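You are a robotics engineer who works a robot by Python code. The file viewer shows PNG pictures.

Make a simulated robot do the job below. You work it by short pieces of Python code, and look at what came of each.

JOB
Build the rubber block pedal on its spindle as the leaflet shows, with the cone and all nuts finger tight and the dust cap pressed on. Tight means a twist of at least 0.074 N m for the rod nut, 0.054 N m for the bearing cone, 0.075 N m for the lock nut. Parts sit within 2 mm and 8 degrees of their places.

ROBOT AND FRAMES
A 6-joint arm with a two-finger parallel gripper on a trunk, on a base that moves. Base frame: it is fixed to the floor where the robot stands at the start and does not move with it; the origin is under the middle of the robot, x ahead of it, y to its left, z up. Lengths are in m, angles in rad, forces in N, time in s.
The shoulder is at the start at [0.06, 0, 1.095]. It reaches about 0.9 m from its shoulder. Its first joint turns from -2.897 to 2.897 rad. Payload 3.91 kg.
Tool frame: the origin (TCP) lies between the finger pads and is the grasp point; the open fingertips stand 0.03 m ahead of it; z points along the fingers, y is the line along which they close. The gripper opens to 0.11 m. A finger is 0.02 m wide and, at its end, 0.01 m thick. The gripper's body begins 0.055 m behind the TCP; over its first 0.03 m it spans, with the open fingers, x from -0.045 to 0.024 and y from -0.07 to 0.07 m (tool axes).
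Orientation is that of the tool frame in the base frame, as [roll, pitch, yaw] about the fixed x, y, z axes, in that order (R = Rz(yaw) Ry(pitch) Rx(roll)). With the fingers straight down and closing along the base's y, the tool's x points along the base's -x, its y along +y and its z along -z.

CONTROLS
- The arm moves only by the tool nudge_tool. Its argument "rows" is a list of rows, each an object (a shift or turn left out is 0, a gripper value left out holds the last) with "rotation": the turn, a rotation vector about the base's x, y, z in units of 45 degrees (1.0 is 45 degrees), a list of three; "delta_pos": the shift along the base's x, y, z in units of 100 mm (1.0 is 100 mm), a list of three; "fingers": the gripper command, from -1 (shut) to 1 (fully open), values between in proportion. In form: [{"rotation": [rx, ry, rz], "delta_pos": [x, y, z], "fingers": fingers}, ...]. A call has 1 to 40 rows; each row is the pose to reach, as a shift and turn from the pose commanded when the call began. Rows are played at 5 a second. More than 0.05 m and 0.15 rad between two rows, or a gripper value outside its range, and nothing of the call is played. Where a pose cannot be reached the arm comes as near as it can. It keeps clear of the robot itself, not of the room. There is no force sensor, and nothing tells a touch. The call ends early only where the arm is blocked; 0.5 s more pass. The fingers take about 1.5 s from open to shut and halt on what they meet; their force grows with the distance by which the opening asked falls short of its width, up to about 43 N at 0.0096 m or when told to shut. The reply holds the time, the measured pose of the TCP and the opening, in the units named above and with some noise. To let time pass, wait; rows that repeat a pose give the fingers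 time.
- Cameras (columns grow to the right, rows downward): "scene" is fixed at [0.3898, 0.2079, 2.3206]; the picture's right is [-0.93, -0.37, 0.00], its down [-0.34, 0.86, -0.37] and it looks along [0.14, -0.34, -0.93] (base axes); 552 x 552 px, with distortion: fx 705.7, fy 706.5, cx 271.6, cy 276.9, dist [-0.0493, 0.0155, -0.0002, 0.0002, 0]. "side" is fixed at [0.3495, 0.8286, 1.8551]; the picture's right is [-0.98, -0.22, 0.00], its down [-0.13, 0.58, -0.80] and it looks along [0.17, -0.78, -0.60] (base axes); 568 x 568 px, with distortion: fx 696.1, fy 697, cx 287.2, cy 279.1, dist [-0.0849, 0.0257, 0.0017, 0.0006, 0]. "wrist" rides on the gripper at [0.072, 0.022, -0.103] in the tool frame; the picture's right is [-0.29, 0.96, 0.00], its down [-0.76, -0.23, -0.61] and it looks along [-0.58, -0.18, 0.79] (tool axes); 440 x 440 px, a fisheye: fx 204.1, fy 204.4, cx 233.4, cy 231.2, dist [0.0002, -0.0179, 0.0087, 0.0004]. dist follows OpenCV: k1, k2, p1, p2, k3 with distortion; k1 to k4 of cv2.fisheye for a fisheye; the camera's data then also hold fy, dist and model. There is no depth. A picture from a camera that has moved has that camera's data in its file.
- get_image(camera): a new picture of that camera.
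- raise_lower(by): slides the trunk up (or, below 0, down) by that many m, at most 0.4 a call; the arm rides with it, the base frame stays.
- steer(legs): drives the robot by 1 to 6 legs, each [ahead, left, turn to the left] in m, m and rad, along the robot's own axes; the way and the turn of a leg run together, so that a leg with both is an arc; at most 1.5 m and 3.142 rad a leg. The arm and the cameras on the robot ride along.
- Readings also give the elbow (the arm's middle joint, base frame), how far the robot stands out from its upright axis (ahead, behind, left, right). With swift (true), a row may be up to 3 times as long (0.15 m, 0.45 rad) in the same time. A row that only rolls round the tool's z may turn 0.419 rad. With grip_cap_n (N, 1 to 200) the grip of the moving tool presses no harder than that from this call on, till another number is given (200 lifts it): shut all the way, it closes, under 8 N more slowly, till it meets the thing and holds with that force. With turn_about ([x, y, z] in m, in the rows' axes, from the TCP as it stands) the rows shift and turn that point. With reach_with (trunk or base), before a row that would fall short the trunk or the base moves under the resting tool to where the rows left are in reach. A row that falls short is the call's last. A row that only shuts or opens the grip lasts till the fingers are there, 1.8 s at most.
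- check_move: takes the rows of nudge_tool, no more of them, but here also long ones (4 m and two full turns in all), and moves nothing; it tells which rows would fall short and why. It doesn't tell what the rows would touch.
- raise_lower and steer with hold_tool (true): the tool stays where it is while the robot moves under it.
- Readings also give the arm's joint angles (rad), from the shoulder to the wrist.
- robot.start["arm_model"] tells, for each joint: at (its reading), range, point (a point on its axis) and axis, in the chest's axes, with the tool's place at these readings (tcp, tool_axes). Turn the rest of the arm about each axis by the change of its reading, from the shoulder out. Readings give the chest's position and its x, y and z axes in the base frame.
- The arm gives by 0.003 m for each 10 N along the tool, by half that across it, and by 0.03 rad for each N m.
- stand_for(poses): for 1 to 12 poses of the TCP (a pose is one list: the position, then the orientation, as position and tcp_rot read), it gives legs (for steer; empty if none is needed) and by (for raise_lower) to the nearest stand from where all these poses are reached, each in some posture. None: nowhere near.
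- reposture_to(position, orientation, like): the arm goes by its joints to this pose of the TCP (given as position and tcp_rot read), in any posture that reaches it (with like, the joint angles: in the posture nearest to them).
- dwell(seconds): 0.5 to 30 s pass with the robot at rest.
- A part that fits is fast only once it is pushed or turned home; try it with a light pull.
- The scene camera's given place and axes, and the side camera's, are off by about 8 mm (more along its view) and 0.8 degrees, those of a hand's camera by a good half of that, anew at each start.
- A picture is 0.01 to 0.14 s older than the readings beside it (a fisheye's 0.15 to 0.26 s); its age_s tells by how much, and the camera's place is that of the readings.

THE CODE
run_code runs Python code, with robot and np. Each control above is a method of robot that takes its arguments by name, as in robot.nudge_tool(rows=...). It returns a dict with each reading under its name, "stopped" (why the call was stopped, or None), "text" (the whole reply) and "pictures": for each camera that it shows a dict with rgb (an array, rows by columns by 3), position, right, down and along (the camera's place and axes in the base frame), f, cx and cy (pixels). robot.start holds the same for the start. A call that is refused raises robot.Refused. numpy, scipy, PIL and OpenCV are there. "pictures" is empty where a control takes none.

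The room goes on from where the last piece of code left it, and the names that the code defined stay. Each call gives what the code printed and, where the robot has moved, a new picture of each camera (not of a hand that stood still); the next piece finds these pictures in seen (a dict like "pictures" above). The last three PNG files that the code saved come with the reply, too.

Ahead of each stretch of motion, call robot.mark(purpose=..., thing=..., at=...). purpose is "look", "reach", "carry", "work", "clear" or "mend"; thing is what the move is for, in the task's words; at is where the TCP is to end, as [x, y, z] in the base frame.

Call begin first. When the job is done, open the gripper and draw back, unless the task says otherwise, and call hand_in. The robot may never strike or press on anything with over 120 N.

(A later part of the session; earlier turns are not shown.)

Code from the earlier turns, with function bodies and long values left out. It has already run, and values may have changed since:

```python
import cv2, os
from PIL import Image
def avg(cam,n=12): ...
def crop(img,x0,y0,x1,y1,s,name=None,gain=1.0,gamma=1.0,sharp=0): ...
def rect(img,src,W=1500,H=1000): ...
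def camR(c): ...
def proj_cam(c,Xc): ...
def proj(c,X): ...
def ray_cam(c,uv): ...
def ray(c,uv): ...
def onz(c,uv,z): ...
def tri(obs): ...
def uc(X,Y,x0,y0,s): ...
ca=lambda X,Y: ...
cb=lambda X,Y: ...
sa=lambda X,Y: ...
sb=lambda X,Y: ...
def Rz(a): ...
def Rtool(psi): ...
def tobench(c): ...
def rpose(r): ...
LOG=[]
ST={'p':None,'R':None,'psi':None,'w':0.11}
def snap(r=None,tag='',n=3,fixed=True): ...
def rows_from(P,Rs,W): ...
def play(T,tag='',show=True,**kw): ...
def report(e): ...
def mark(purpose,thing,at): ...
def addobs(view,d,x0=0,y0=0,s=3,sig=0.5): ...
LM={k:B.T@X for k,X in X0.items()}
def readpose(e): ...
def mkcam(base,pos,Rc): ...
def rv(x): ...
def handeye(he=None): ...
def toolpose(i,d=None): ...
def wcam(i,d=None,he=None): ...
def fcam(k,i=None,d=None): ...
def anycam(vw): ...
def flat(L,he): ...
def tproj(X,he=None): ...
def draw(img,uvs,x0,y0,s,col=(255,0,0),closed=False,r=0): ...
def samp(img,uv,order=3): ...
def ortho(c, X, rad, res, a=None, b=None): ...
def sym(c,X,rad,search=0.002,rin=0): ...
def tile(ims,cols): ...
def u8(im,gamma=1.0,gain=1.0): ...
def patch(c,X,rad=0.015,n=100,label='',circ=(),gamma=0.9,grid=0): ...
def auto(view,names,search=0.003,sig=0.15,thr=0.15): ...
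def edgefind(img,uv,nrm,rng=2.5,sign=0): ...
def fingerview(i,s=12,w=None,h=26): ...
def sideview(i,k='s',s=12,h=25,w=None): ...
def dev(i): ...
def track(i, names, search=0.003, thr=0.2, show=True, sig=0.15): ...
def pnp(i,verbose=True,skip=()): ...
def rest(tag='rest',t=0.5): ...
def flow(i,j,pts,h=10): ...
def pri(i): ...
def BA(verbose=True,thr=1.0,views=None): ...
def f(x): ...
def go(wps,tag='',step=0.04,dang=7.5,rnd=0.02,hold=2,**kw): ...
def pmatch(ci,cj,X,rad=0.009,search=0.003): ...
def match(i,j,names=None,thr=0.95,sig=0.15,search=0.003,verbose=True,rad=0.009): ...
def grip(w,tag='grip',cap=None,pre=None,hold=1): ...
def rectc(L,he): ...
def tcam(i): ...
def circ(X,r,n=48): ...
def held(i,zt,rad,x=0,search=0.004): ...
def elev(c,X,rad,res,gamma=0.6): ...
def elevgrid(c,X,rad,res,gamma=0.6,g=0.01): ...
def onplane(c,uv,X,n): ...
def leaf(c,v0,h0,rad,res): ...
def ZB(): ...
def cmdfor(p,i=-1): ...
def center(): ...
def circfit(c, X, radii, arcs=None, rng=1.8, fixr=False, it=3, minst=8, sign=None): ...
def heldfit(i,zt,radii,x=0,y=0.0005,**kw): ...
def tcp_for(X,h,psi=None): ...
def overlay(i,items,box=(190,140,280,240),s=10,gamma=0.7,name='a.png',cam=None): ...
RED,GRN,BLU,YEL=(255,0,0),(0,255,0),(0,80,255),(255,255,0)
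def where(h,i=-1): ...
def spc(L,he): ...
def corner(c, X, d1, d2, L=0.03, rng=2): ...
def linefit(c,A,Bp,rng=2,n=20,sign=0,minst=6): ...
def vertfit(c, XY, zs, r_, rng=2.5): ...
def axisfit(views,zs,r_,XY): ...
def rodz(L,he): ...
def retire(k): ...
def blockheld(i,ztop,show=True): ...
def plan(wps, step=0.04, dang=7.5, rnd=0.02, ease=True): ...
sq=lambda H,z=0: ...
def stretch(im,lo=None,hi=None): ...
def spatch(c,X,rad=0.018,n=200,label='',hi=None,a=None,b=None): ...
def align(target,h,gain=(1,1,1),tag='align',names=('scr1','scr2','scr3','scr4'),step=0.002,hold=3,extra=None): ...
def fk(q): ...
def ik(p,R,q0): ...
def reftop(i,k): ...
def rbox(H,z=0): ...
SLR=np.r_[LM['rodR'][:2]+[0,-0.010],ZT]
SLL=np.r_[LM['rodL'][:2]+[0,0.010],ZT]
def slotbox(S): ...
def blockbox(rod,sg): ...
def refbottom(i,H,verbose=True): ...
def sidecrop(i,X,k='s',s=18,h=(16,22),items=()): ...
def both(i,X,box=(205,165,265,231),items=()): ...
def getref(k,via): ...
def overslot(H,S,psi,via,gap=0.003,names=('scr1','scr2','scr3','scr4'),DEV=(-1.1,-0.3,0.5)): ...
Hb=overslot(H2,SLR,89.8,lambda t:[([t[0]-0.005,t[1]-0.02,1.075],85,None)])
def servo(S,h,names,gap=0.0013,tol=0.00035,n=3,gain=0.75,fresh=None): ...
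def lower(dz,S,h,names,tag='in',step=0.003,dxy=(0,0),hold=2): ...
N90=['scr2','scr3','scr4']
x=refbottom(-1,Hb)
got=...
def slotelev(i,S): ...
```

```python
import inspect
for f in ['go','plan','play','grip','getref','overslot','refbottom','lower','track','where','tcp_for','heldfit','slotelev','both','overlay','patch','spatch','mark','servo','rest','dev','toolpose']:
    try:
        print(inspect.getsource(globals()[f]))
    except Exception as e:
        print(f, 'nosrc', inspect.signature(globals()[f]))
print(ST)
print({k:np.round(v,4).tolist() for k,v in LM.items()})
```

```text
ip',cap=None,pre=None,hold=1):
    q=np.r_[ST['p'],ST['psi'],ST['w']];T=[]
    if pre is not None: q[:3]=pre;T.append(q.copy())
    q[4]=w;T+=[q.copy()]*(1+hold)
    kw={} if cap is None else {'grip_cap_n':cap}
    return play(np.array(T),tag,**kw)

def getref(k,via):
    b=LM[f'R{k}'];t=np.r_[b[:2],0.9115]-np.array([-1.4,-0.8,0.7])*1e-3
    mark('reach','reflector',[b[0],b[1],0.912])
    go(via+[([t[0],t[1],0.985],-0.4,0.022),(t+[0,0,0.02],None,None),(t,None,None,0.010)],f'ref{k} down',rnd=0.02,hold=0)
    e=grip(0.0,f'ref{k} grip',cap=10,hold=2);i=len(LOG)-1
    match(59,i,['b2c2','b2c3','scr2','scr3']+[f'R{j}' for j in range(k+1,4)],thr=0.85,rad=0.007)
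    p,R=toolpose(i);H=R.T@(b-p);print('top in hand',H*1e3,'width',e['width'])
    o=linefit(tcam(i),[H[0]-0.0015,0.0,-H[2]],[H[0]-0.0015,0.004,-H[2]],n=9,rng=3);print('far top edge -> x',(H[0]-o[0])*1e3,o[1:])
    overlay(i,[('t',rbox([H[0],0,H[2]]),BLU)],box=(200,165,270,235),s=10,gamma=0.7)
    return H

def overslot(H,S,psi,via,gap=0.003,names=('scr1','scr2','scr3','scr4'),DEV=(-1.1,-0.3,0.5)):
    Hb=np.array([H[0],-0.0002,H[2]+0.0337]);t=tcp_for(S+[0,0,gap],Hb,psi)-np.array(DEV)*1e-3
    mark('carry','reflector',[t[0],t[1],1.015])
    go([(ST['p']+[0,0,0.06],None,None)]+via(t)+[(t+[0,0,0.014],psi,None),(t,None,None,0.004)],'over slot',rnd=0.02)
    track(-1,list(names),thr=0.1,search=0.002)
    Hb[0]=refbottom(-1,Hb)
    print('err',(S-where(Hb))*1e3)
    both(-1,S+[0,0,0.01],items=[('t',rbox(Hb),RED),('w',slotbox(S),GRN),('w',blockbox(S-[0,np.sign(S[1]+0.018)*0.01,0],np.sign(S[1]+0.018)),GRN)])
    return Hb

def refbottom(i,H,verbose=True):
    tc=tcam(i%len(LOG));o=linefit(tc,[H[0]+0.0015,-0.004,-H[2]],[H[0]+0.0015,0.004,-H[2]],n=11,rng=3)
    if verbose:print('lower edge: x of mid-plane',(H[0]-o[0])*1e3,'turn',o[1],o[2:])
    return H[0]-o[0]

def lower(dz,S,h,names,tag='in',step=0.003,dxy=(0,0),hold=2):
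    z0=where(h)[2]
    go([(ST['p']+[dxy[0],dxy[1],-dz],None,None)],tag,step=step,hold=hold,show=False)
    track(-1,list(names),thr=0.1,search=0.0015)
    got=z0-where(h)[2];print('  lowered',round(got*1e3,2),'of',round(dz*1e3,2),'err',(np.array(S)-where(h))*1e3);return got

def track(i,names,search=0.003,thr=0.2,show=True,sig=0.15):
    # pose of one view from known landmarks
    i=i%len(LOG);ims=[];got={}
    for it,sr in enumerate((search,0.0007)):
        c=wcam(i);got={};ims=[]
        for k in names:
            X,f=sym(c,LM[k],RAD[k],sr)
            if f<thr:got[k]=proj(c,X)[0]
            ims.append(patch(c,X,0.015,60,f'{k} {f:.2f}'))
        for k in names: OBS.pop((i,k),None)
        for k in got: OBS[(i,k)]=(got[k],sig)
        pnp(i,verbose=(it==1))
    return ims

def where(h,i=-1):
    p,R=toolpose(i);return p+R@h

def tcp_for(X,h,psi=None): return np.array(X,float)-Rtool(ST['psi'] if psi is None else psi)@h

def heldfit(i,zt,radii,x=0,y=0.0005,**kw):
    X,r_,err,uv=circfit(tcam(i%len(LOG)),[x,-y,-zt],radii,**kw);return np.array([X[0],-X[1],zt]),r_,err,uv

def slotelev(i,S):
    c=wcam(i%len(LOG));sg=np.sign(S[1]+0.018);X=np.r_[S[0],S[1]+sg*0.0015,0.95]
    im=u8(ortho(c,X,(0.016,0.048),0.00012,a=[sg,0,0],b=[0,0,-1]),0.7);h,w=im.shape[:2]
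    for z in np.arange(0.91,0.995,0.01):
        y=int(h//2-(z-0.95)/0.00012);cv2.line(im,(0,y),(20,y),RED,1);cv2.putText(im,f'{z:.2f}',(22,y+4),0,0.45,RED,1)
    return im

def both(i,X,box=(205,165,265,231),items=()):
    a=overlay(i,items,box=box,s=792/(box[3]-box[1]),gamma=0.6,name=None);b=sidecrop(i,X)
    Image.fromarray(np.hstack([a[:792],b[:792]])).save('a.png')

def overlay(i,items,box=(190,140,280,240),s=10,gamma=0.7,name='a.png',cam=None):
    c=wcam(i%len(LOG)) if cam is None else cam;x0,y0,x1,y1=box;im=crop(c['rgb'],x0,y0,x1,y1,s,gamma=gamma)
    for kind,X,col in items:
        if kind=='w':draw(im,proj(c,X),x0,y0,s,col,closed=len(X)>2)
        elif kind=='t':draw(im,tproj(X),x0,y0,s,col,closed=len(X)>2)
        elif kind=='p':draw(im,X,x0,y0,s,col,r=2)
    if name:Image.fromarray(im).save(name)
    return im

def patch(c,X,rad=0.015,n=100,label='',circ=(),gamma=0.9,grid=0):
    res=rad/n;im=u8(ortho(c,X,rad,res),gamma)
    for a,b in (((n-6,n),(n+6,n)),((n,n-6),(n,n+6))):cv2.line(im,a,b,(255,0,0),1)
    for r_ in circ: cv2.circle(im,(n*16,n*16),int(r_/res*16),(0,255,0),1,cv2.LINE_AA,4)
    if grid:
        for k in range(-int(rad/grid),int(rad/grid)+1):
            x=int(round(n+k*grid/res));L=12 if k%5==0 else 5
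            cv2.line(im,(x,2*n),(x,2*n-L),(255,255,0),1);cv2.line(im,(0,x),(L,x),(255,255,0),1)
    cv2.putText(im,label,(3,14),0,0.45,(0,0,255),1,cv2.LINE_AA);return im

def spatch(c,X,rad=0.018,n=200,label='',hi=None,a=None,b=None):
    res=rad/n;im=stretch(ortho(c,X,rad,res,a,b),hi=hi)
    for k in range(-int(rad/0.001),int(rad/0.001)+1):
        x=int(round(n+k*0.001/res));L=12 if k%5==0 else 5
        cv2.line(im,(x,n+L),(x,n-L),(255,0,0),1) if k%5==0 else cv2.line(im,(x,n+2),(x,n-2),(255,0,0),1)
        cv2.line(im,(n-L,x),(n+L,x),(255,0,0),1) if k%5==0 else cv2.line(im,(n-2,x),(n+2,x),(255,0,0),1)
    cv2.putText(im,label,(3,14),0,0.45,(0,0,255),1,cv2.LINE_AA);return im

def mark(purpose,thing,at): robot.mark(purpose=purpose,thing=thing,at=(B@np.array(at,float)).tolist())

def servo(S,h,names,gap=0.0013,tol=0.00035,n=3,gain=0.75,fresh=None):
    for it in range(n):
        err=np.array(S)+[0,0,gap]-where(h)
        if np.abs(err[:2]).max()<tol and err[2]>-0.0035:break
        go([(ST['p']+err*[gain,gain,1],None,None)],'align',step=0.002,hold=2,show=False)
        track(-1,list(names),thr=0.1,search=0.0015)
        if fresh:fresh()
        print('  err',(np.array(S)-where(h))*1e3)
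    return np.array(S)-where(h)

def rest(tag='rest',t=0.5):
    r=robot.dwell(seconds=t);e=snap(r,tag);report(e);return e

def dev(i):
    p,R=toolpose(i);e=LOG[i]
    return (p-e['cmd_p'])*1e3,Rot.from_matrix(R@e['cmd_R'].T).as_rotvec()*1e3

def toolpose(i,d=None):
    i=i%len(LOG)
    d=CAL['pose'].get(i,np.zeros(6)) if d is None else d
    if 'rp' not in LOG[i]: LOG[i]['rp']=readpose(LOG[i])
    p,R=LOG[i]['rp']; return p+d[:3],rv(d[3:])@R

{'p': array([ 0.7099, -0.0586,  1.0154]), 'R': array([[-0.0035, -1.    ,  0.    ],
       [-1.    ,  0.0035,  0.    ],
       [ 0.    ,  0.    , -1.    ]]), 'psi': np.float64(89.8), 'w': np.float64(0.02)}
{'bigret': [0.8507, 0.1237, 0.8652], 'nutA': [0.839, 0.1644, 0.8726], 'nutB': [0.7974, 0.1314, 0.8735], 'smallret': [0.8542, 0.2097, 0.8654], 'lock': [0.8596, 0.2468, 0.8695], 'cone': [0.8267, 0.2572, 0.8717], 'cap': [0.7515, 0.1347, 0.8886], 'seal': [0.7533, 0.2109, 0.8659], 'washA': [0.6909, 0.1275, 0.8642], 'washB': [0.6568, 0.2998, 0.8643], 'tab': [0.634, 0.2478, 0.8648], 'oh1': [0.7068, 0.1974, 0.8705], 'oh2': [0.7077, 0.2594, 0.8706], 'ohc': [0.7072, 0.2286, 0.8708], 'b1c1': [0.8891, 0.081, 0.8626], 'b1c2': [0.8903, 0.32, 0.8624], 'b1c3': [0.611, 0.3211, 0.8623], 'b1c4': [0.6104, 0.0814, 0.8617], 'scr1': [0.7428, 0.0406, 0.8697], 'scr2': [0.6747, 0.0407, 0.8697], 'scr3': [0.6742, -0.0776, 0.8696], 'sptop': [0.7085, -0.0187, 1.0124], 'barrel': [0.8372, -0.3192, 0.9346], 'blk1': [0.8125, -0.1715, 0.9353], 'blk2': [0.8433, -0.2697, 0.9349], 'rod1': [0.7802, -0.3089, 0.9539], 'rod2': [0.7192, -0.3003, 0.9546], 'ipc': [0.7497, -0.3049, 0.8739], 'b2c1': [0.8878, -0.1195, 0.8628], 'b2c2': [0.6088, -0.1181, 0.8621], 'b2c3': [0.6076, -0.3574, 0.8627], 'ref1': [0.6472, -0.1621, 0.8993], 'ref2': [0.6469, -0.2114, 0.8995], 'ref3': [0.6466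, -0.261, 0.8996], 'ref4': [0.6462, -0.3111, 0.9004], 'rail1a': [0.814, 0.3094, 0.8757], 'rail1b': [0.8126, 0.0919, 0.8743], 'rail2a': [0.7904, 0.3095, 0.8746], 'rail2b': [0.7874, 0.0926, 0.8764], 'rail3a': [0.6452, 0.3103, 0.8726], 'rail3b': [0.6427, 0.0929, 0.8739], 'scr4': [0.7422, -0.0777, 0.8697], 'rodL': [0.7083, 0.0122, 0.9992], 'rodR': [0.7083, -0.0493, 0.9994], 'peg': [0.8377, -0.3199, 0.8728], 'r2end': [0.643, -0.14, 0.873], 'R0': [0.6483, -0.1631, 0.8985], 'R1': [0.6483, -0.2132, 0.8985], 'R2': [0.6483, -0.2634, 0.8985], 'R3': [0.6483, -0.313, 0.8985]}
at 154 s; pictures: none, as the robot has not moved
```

```python
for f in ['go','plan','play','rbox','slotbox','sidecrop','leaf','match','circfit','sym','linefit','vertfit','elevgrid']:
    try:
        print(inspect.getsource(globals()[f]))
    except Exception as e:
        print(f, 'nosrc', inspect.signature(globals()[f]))
Image.fromarray(np.hstack([cv2.resize(LOG[-1]['s']['rgb'] if isinstance(LOG[-1]['s'],dict) else LOG[-1]['s'],(800,800)),cv2.resize(LOG[-1]['w']['rgb'] if isinstance(LOG[-1]['w'],dict) else LOG[-1]['w'],(800,800))])).save('a.png')
```

```text
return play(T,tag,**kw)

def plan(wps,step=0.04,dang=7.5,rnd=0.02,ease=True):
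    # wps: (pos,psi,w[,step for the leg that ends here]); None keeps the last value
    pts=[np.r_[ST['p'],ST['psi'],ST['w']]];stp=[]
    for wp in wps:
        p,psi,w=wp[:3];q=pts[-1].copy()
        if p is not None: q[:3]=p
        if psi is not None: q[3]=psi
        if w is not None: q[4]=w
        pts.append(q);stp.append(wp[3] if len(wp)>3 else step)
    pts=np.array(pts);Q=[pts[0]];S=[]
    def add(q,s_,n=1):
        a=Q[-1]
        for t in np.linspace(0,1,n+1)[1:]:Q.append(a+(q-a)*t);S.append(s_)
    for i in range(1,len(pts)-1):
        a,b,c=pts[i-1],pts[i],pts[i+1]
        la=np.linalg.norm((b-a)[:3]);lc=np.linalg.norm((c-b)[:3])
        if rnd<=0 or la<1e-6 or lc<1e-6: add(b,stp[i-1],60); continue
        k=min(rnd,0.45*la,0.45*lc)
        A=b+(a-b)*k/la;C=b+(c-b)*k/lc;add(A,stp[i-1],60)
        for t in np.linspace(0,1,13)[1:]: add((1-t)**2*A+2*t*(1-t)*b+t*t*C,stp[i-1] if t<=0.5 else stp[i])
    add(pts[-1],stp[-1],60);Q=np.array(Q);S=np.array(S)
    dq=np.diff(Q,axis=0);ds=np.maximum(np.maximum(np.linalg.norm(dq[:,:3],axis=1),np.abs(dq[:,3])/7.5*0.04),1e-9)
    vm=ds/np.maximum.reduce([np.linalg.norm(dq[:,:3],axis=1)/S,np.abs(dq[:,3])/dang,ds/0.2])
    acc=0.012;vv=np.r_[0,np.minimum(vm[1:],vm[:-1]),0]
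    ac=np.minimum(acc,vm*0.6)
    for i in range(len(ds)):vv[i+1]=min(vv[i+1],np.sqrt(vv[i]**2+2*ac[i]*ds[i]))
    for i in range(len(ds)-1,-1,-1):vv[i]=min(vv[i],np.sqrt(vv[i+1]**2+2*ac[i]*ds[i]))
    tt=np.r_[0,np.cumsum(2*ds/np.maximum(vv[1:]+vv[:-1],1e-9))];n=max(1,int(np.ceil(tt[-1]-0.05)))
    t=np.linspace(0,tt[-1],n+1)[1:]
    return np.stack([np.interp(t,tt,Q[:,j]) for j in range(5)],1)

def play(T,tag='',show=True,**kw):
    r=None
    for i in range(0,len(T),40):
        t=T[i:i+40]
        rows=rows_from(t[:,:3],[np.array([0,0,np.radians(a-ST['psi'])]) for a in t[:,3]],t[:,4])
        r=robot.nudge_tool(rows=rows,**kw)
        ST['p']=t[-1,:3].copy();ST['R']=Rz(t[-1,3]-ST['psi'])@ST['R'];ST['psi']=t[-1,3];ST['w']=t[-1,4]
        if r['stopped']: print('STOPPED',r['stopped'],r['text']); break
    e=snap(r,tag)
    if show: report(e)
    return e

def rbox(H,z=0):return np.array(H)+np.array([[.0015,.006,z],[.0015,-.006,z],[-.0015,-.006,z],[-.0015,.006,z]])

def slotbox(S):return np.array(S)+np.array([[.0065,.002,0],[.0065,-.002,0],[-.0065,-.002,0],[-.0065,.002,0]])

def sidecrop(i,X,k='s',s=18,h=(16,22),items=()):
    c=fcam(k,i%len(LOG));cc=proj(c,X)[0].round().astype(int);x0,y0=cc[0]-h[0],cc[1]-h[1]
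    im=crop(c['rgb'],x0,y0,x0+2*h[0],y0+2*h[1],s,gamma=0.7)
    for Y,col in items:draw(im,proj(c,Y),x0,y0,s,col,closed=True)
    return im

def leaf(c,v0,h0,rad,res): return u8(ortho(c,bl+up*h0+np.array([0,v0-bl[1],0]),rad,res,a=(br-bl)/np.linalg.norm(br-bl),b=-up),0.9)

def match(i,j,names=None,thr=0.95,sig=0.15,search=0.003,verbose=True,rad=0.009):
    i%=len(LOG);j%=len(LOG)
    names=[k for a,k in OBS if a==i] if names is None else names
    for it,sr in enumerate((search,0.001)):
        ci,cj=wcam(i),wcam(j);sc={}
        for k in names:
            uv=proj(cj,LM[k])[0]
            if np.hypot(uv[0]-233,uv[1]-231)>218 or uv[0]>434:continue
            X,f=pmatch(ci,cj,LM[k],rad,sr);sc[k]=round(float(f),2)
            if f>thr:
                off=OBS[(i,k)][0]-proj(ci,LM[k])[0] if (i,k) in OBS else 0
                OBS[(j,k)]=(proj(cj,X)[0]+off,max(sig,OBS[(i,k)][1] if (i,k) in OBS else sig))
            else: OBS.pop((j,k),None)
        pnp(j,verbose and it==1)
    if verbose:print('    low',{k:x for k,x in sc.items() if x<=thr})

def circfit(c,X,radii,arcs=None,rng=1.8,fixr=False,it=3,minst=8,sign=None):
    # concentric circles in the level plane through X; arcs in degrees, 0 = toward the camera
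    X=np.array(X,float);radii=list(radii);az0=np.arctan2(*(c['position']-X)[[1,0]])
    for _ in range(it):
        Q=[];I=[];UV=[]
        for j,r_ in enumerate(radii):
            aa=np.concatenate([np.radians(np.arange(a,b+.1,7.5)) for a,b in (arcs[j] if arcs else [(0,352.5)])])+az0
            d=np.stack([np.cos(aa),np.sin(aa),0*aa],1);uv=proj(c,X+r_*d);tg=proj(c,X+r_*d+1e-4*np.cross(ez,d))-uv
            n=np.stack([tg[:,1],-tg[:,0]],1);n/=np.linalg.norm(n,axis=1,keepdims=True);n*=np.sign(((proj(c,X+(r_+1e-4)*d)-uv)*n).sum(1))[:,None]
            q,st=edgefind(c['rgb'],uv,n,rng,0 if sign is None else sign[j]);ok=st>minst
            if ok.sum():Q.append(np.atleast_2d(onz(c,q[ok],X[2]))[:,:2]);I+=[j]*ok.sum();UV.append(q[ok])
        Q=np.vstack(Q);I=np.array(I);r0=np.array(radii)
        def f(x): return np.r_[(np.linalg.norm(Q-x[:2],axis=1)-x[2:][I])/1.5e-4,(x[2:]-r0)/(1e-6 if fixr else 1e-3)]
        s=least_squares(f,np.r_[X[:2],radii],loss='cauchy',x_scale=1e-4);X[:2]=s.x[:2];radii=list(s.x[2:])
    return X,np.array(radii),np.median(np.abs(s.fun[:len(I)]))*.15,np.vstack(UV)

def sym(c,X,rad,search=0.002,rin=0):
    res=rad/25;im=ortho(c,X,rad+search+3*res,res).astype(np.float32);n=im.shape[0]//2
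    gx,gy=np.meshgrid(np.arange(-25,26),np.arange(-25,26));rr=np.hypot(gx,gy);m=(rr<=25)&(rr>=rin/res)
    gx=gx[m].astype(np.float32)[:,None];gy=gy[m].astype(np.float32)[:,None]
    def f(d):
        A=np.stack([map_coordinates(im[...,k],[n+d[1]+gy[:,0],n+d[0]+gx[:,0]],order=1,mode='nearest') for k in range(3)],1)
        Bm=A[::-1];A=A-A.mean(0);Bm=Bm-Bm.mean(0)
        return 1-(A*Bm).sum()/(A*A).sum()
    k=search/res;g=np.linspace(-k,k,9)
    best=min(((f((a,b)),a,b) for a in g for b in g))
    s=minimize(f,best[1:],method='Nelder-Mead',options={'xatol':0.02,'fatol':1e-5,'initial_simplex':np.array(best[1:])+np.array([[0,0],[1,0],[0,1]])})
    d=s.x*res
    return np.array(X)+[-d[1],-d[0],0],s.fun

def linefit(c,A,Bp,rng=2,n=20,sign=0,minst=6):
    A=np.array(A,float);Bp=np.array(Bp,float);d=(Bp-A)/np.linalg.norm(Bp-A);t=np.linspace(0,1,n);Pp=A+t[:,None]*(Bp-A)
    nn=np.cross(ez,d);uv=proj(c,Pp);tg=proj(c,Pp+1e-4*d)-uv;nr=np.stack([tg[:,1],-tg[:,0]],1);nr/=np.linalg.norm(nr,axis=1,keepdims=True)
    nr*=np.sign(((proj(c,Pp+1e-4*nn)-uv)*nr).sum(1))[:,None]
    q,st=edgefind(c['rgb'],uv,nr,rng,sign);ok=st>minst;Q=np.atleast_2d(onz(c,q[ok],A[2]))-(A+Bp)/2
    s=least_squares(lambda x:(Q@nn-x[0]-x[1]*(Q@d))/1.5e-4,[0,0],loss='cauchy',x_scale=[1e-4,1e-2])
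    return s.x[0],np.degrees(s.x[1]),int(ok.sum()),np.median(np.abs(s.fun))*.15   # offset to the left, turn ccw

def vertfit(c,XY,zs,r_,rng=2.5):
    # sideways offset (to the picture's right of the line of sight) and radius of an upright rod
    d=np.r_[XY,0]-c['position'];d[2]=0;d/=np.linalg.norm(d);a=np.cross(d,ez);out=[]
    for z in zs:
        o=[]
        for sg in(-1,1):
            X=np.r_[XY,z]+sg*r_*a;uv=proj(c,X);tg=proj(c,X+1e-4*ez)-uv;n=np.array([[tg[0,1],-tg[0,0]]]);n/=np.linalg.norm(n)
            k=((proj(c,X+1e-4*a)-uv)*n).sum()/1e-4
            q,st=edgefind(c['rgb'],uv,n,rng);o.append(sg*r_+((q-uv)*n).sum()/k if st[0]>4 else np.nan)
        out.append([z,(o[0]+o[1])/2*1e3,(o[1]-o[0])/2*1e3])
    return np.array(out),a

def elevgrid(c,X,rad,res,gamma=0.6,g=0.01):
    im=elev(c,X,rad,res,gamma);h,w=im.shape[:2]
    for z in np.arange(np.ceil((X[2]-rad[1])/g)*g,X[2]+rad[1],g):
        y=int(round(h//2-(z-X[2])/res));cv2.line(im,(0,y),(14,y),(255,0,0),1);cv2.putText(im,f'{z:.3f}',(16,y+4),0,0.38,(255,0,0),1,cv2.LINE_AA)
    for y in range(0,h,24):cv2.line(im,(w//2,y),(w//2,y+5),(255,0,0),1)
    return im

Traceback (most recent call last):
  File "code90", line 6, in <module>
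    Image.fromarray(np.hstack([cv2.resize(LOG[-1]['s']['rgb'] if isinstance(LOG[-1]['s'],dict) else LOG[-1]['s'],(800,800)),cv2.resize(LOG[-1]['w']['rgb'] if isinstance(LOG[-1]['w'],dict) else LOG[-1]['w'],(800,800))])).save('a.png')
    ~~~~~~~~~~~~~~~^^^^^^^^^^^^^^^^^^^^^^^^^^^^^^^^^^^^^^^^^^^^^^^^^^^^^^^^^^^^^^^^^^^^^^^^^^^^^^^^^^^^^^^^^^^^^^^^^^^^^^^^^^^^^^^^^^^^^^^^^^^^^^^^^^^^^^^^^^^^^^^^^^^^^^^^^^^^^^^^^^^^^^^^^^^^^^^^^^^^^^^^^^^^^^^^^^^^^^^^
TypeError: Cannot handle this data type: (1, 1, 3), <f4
at 154 s; pictures: none, as the robot has not moved
```

```python
def imgof(i,k):
    x=LOG[i][k]; x=x['rgb'] if isinstance(x,dict) else x
    return np.clip(x,0,255).astype(np.uint8)
Image.fromarray(np.hstack([cv2.resize(imgof(-1,'s'),(800,800)),cv2.resize(imgof(-1,'w'),(800,800))])).save('a.png')
for i in range(58,len(LOG)): print(i,LOG[i].get('tag'),np.round(LOG[i]['cmd_p'],4),LOG[i]['width'])
```

```text
58 ref1 down [ 0.6495 -0.1625  0.9108] 0.0205
59 ref1 grip [ 0.6495 -0.1625  0.9108] 0.0112
60 ref1 over slot [ 0.7095 -0.0597  1.039 ] 0.0112
61 ref1 enter [ 0.7093 -0.0597  1.0305] 0.0112
62 ref1 in [ 0.7093 -0.0597  1.0245] 0.0112
63 ref1 deep [ 0.7093 -0.0597  1.0175] 0.0112
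64 ref1 release [ 0.7093 -0.0597  1.0175] 0.0197
65 ref1 down [ 0.6497 -0.2124  0.9108] 0.021
66 ref1 grip [ 0.6497 -0.2124  0.9108] 0.0116
67 over slot [ 0.7092 -0.0593  1.0352] 0.0116
68 align [ 0.7099 -0.059   1.0331] 0.0116
69 align [ 0.7094 -0.0592  1.033 ] 0.0116
70 align [ 0.7099 -0.0599  1.0337] 0.0116
71 in [ 0.7097 -0.0593  1.0283] 0.0116
72 ease [ 0.7097 -0.0586  1.0313] 0.0116
73 free [ 0.7096 -0.0586  1.0329] 0.0116
74 in [ 0.7096 -0.0586  1.0294] 0.0116
75 in [ 0.7096 -0.0586  1.0234] 0.0116
76 ref deep [ 0.7099 -0.0586  1.0154] 0.0116
77 ref release [ 0.7099 -0.0586  1.0154] 0.0204
at 154 s; pictures: a.png
```

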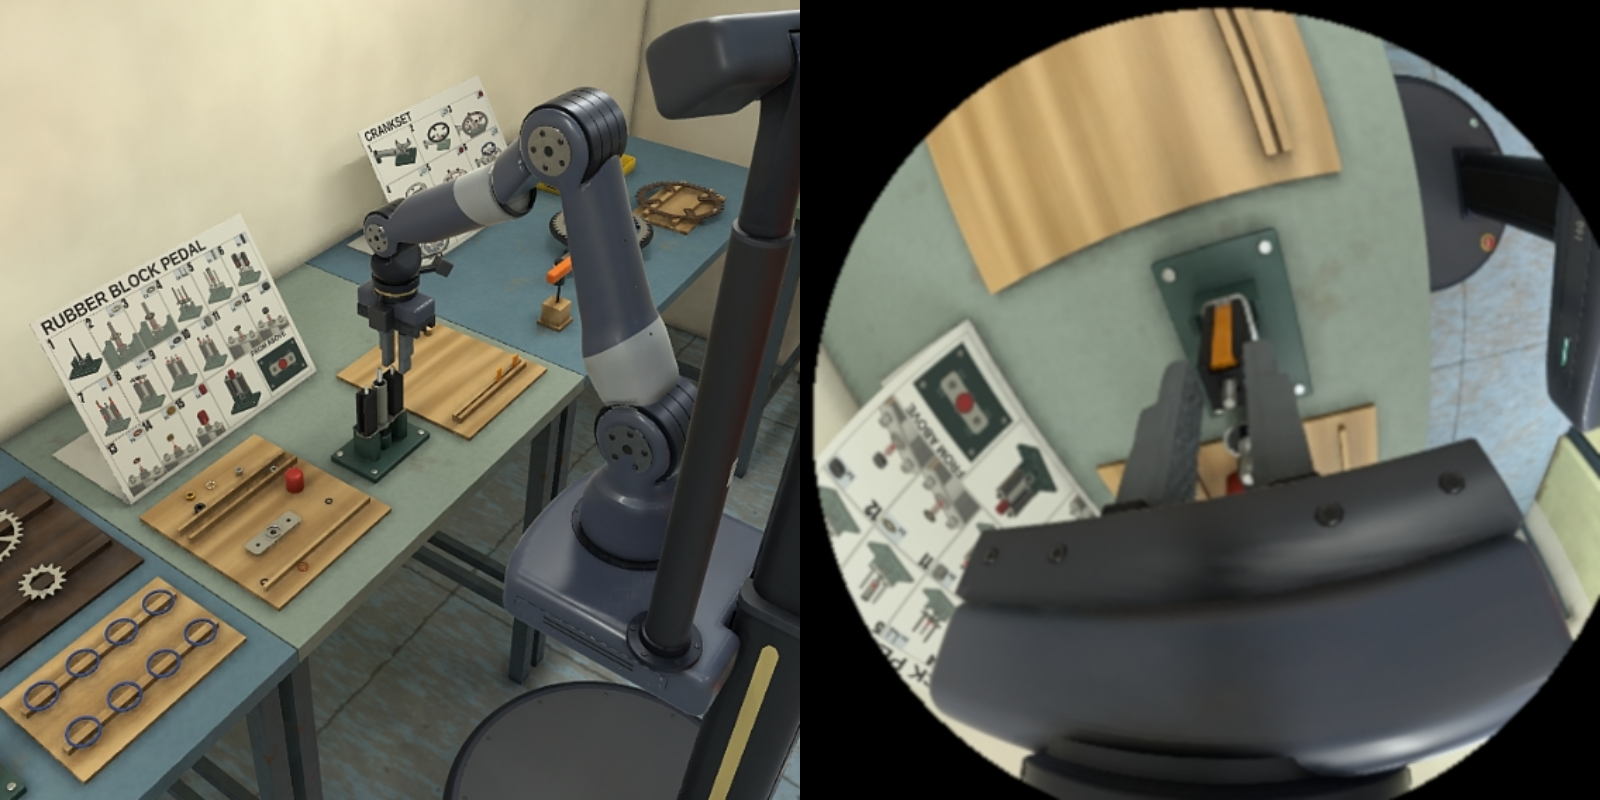

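```python
H=getref(2,via=[(ST['p']+[0,0,0.05],None,None)])
```

```text
78 ref2 down t 158.5 cmd [ 0.6497 -0.2626  0.9108] -0.4 read-cmd mm [ 2.28 -0.52 -0.2 ] mrad [ 3.6 -0.   1.4] w 0.0216 j [0.562, 0.745, 0.0, 1.649, 0.003, 0.749, -0.567] chest z 1.0936
    cam in cmd tool [  71.59   20.93 -102.4 ]  in read tool [  73.84   21.9  -102.52] rot [  450.4   603.7 -1790.6] [  447.7   607.3 -1790.6]
79 ref2 grip t 160.1 cmd [ 0.6497 -0.2626  0.9108] -0.4 read-cmd mm [ 2.11 -0.15 -0.3 ] mrad [1.6 2.  1.4] w 0.0114 j [0.56, 0.745, 0.0, 1.649, 0.002, 0.75, -0.564] chest z 1.0936
    cam in cmd tool [  71.58   21.38 -102.4 ]  in read tool [  73.87   21.78 -102.52] rot [  448.3   603.2 -1790.6] [  448.7   606.4 -1791.1]
pnp 79 d [-0.7 -1.   0.1 -0.7  0.2  0.1] res {'b2c2': [-0.3, -0.8], 'b2c3': [-0.3, -0.1], 'scr3': [0.0, 0.2]}
    true-cmd [ 0.49 -0.95 -0.15] [0.65 1.53 1.32] tip at [ 0.6502 -0.2635  0.8855]
    low {'R3': 0.0}
top in hand [ 1.8769  0.1315 12.155 ] width 0.0114
far top edge -> x 1.5934254343715422 (np.float64(-4.224449196977118), 9, np.float64(0.028043855776372608))
at 160 s; pictures: scene, wrist, side, a.png
```

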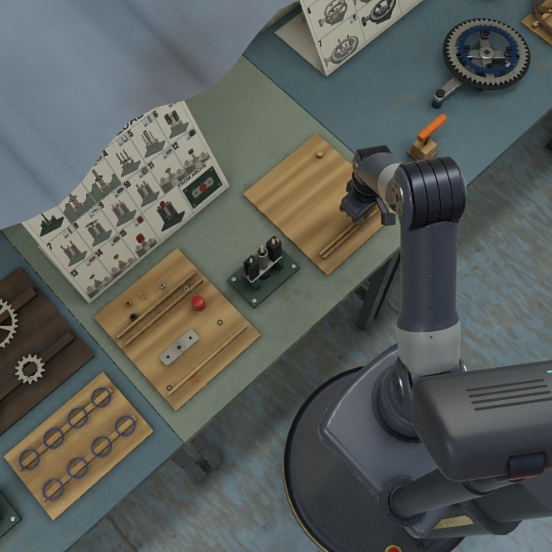

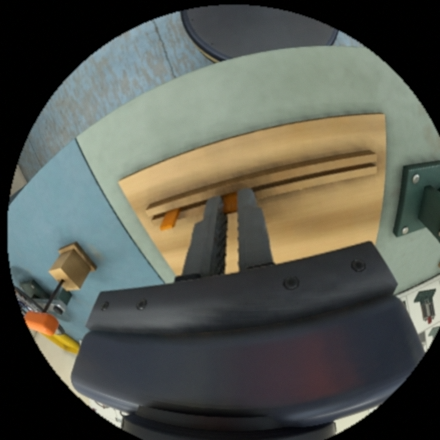

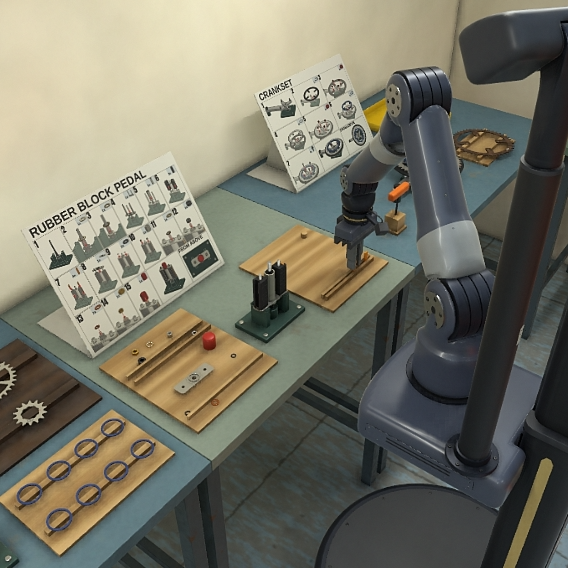

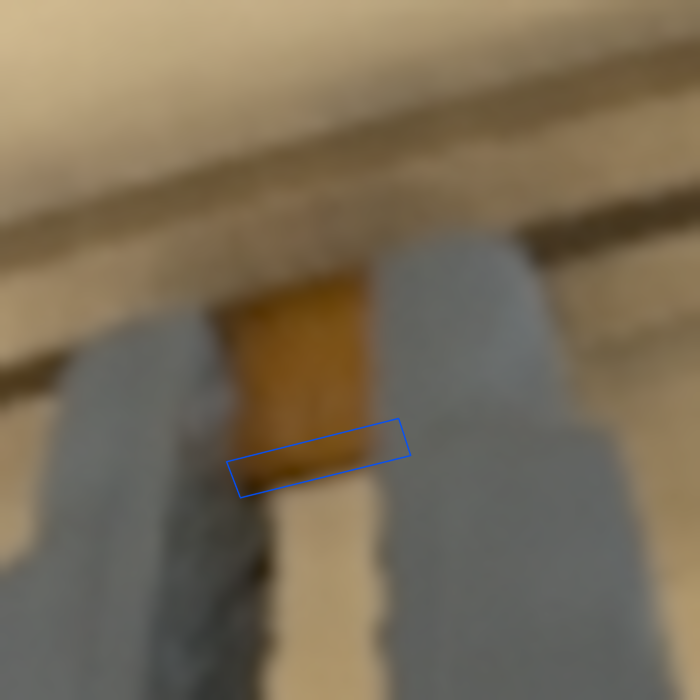

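```python
Hb=overslot(H,SLL,-90.2,lambda t:[([0.662,-0.13,1.055],-35,None),([0.680,0.015,1.066],-88,None)])
```

```text
80 over slot t 165.4 cmd [0.7096 0.0206 1.0352] -90.2 read-cmd mm [-0.94  0.05  0.24] mrad [-3.  -4.6  0.7] w 0.0114 j [-0.129, 0.487, 0.0, 1.592, -0.002, 1.059, 1.693] chest z 1.0948
    cam in cmd tool [  71.4    19.58 -101.74]  in read tool [  71.04   21.04 -101.62] rot [  452.8   603.8 -1788.6] [  446.7   605.9 -1788. ]
pnp 80 d [-0.4  0.1  0.  -0.5  1.4  0.7] res {'scr1': [-0.2, -0.0], 'scr2': [0.1, -0.1], 'scr3': [0.1, 0.2], 'scr4': [-0.1, 0.0]}
    true-cmd [-1.5  -0.25 -0.17] [-3.34 -2.09  2.66] tip at [0.7081 0.0203 1.0098]
lower edge: x of mid-plane 1.8434533750647728 turn -0.5423316979460718 (11, np.float64(0.04605788699557057))
err [ 0.3093  0.1371 -2.3196]
at 165 s; pictures: scene, wrist, side, a.png
```

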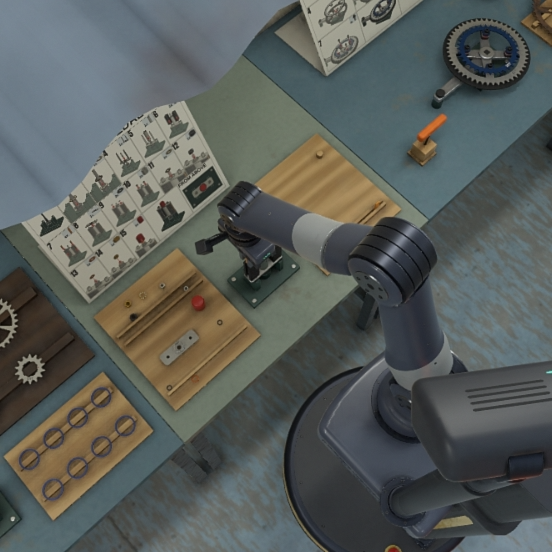

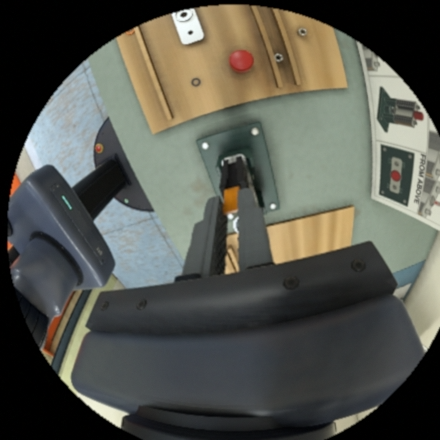

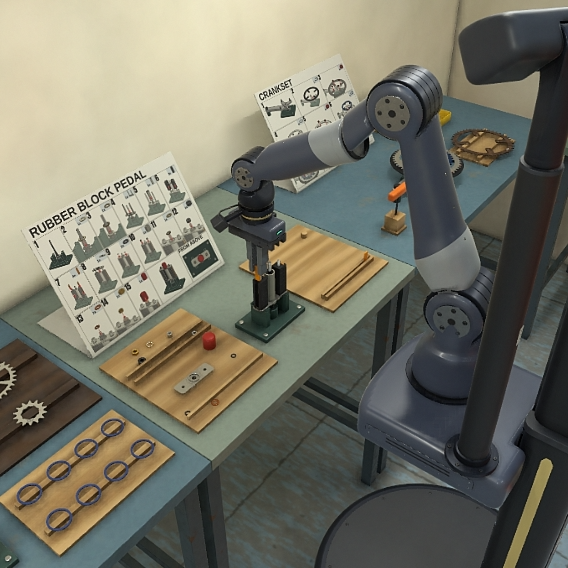

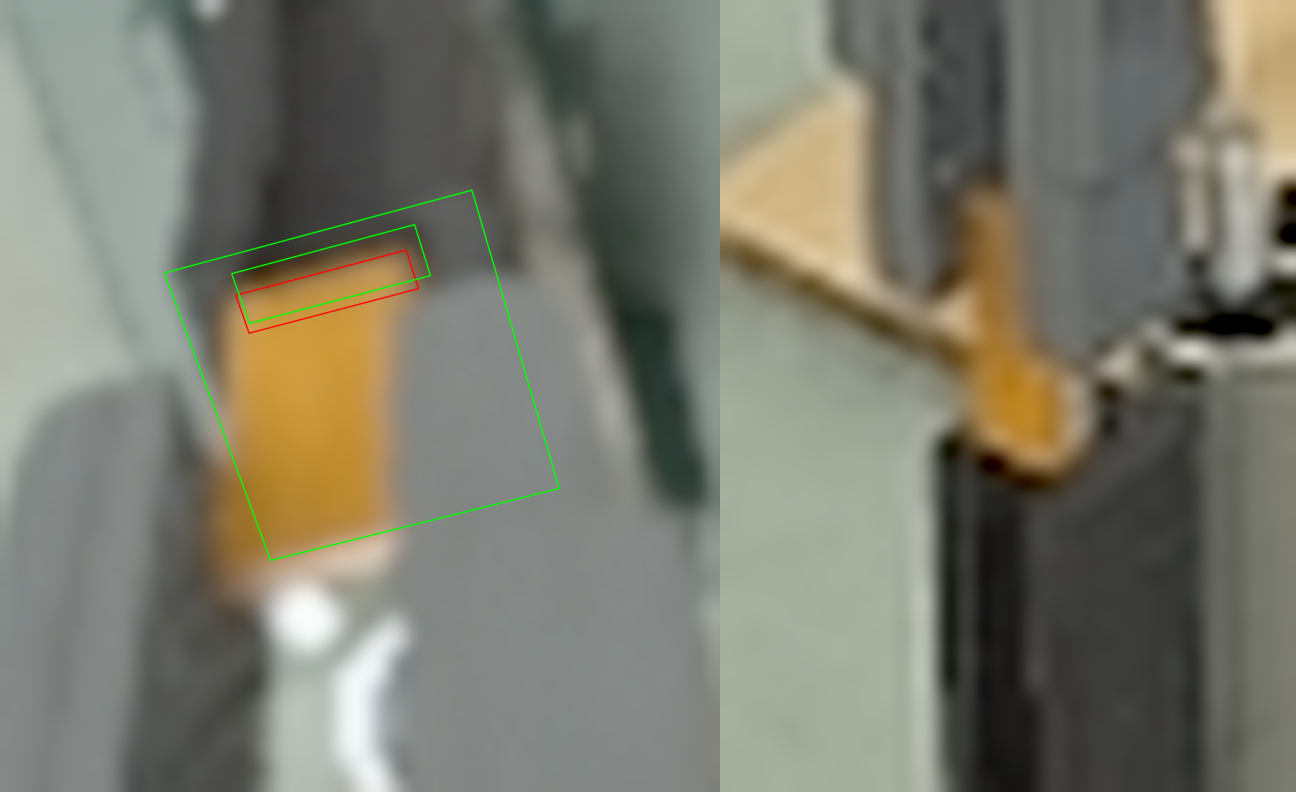

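```python
S4=['scr1','scr2','scr3','scr4']
Hb[1]=-0.0004
got=lower(0.0058,SLL,Hb,S4,dxy=(0.0003,0.0))
refbottom(-1,Hb)
both(-1,SLL+[0,0,0.01],items=[('t',rbox(Hb),RED),('w',slotbox(SLL),GRN)])
```

```text
pnp 81 d [-0.6 -0.  -0.5  0.8  1.4 -0.2] res {'scr1': [-0.1, 0.3], 'scr2': [-0.0, -0.1], 'scr4': [-0.0, -0.1]}
    true-cmd [-0.6   0.18  1.69] [-1.73 -2.1   2.3 ] tip at [0.7093 0.0208 1.0058]
  lowered 3.93 of 5.8 err [-0.6891 -0.3655  1.6101]
lower edge: x of mid-plane 1.8724927474902864 turn 0.1004248699027619 (11, np.float64(0.0629772898555714))
at 167 s; pictures: scene, wrist, side, a.png
```

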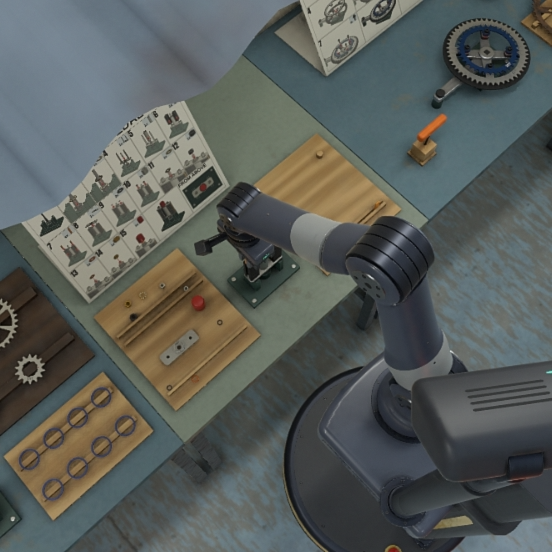

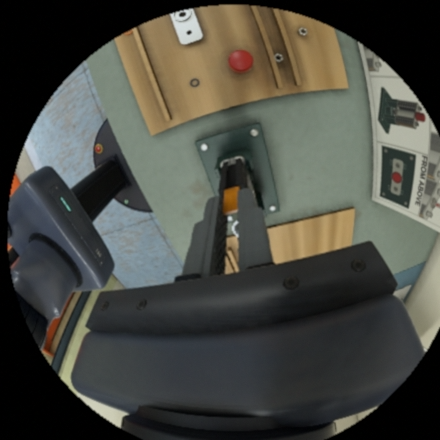

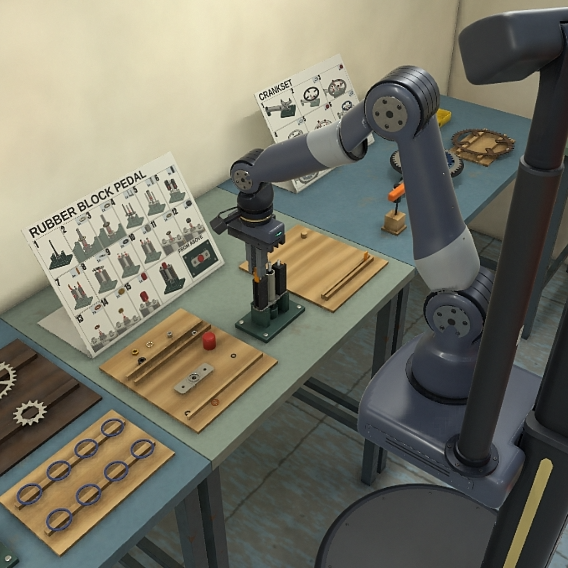

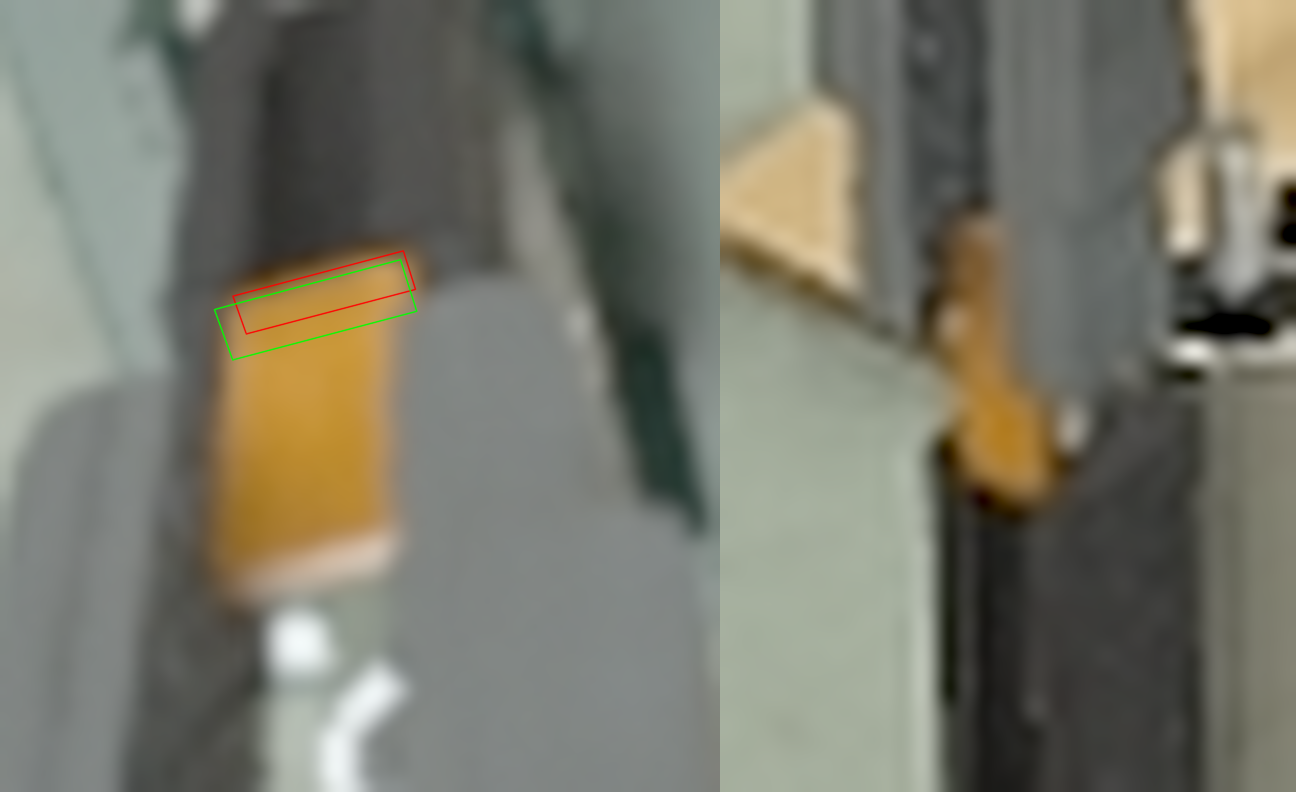

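```python
p,R=toolpose(66);H1=R.T@(LM['R1']-p);H1b=np.array([H1[0],-0.0004,H1[2]+0.0337]);print(H1b)
for i in range(67,77): print(i,LOG[i]['tag'],np.round((SLR-where(H1b,i))*1e3,2),np.round(dev(i)[0],2))
for i in (80,81): print(i,LOG[i]['tag'],np.round((SLL-where(Hb,i))*1e3,2),np.round(dev(i)[0],2))
ims=[sidecrop(i,SLL+[0,0,0.005],s=16) for i in (79,80,81)]
Image.fromarray(np.hstack(ims)).save('a.png')
```

```text
[-0.0003 -0.0004  0.0459]
67 over slot [ 0.63  0.07 -3.39] [-1.8  -0.48  0.89]
68 align [-0.86 -0.71 -1.43] [-0.95 -0.03  1.01]
69 align [ 0.47 -1.31 -0.56] [-1.76  0.87  0.27]
70 align [-0.58  0.98 -1.92] [-1.25 -0.75  0.89]
71 in [-0.37  0.49  0.24] [-1.47 -0.78  4.15]
72 ease [-0.44  0.36  0.04] [-1.21 -1.37  1.35]
73 free [ 0.41 -1.16 -0.59] [-1.95  0.01  0.38]
74 in [ 0.41 -0.    2.31] [-1.96 -1.15  0.98]
75 in [ 0.73 -0.8   8.37] [-2.34 -0.27  0.92]
76 ref deep [-0.08 -0.93 16.47] [-1.72 -0.21  0.82]
80 over slot [ 0.51  0.14 -2.32] [-1.5  -0.25 -0.17]
81 in [-0.69 -0.37  1.61] [-0.6   0.18  1.69]
at 167 s; pictures: a.png
```

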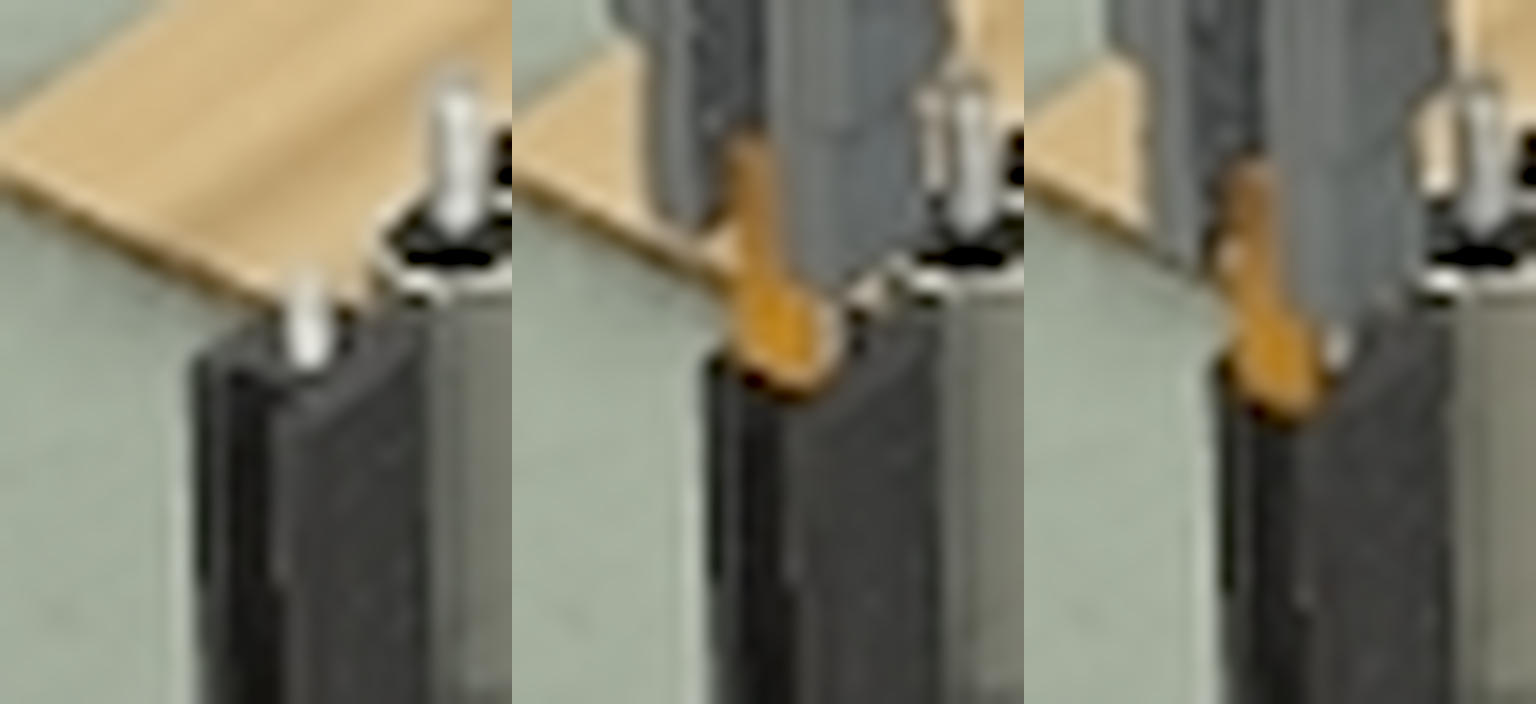

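```python
got=lower(0.005,SLL,Hb,S4,dxy=(-0.0003,0.0))
if got>0.0035:
    got=lower(0.0085,SLL,Hb,S4,step=0.005)
refbottom(-1,Hb)
print(ST['p'])
both(-1,SLL+[0,0,0.0],items=[('t',rbox(Hb),RED),('w',slotbox(SLL),GRN)])
```

```text
pnp 82 d [-0.2 -0.5  0.2 -1.8  0.4  0.1] res {'scr1': [-0.1, 0.1], 'scr2': [0.0, -0.0], 'scr4': [0.1, 0.1]}
    true-cmd [-0.59 -0.48  1.11] [-2.68 -3.81  1.46] tip at [0.7091 0.0201 1.0003]
  lowered 5.59 of 5.0 err [-0.4863  0.339   7.1965]
pnp 83 d [ 0.1  0.8 -0.2  1.1 -0.2  0.1] res {'scr1': [-0.1, -0.1], 'scr2': [0.1, -0.0], 'scr4': [-0.0, 0.1]}
    true-cmd [-0.46  0.19  0.85] [-2.11 -3.55  2.01] tip at [0.7092 0.0208 0.9915]
  lowered 8.76 of 8.5 err [-0.5984 -0.363  15.9582]
lower edge: x of mid-plane 1.8749522540797816 turn 0.4231277053406847 (11, np.float64(0.02164083264403172))
[0.7096 0.0206 1.0159]
at 169 s; pictures: scene, wrist, side, a.png
```

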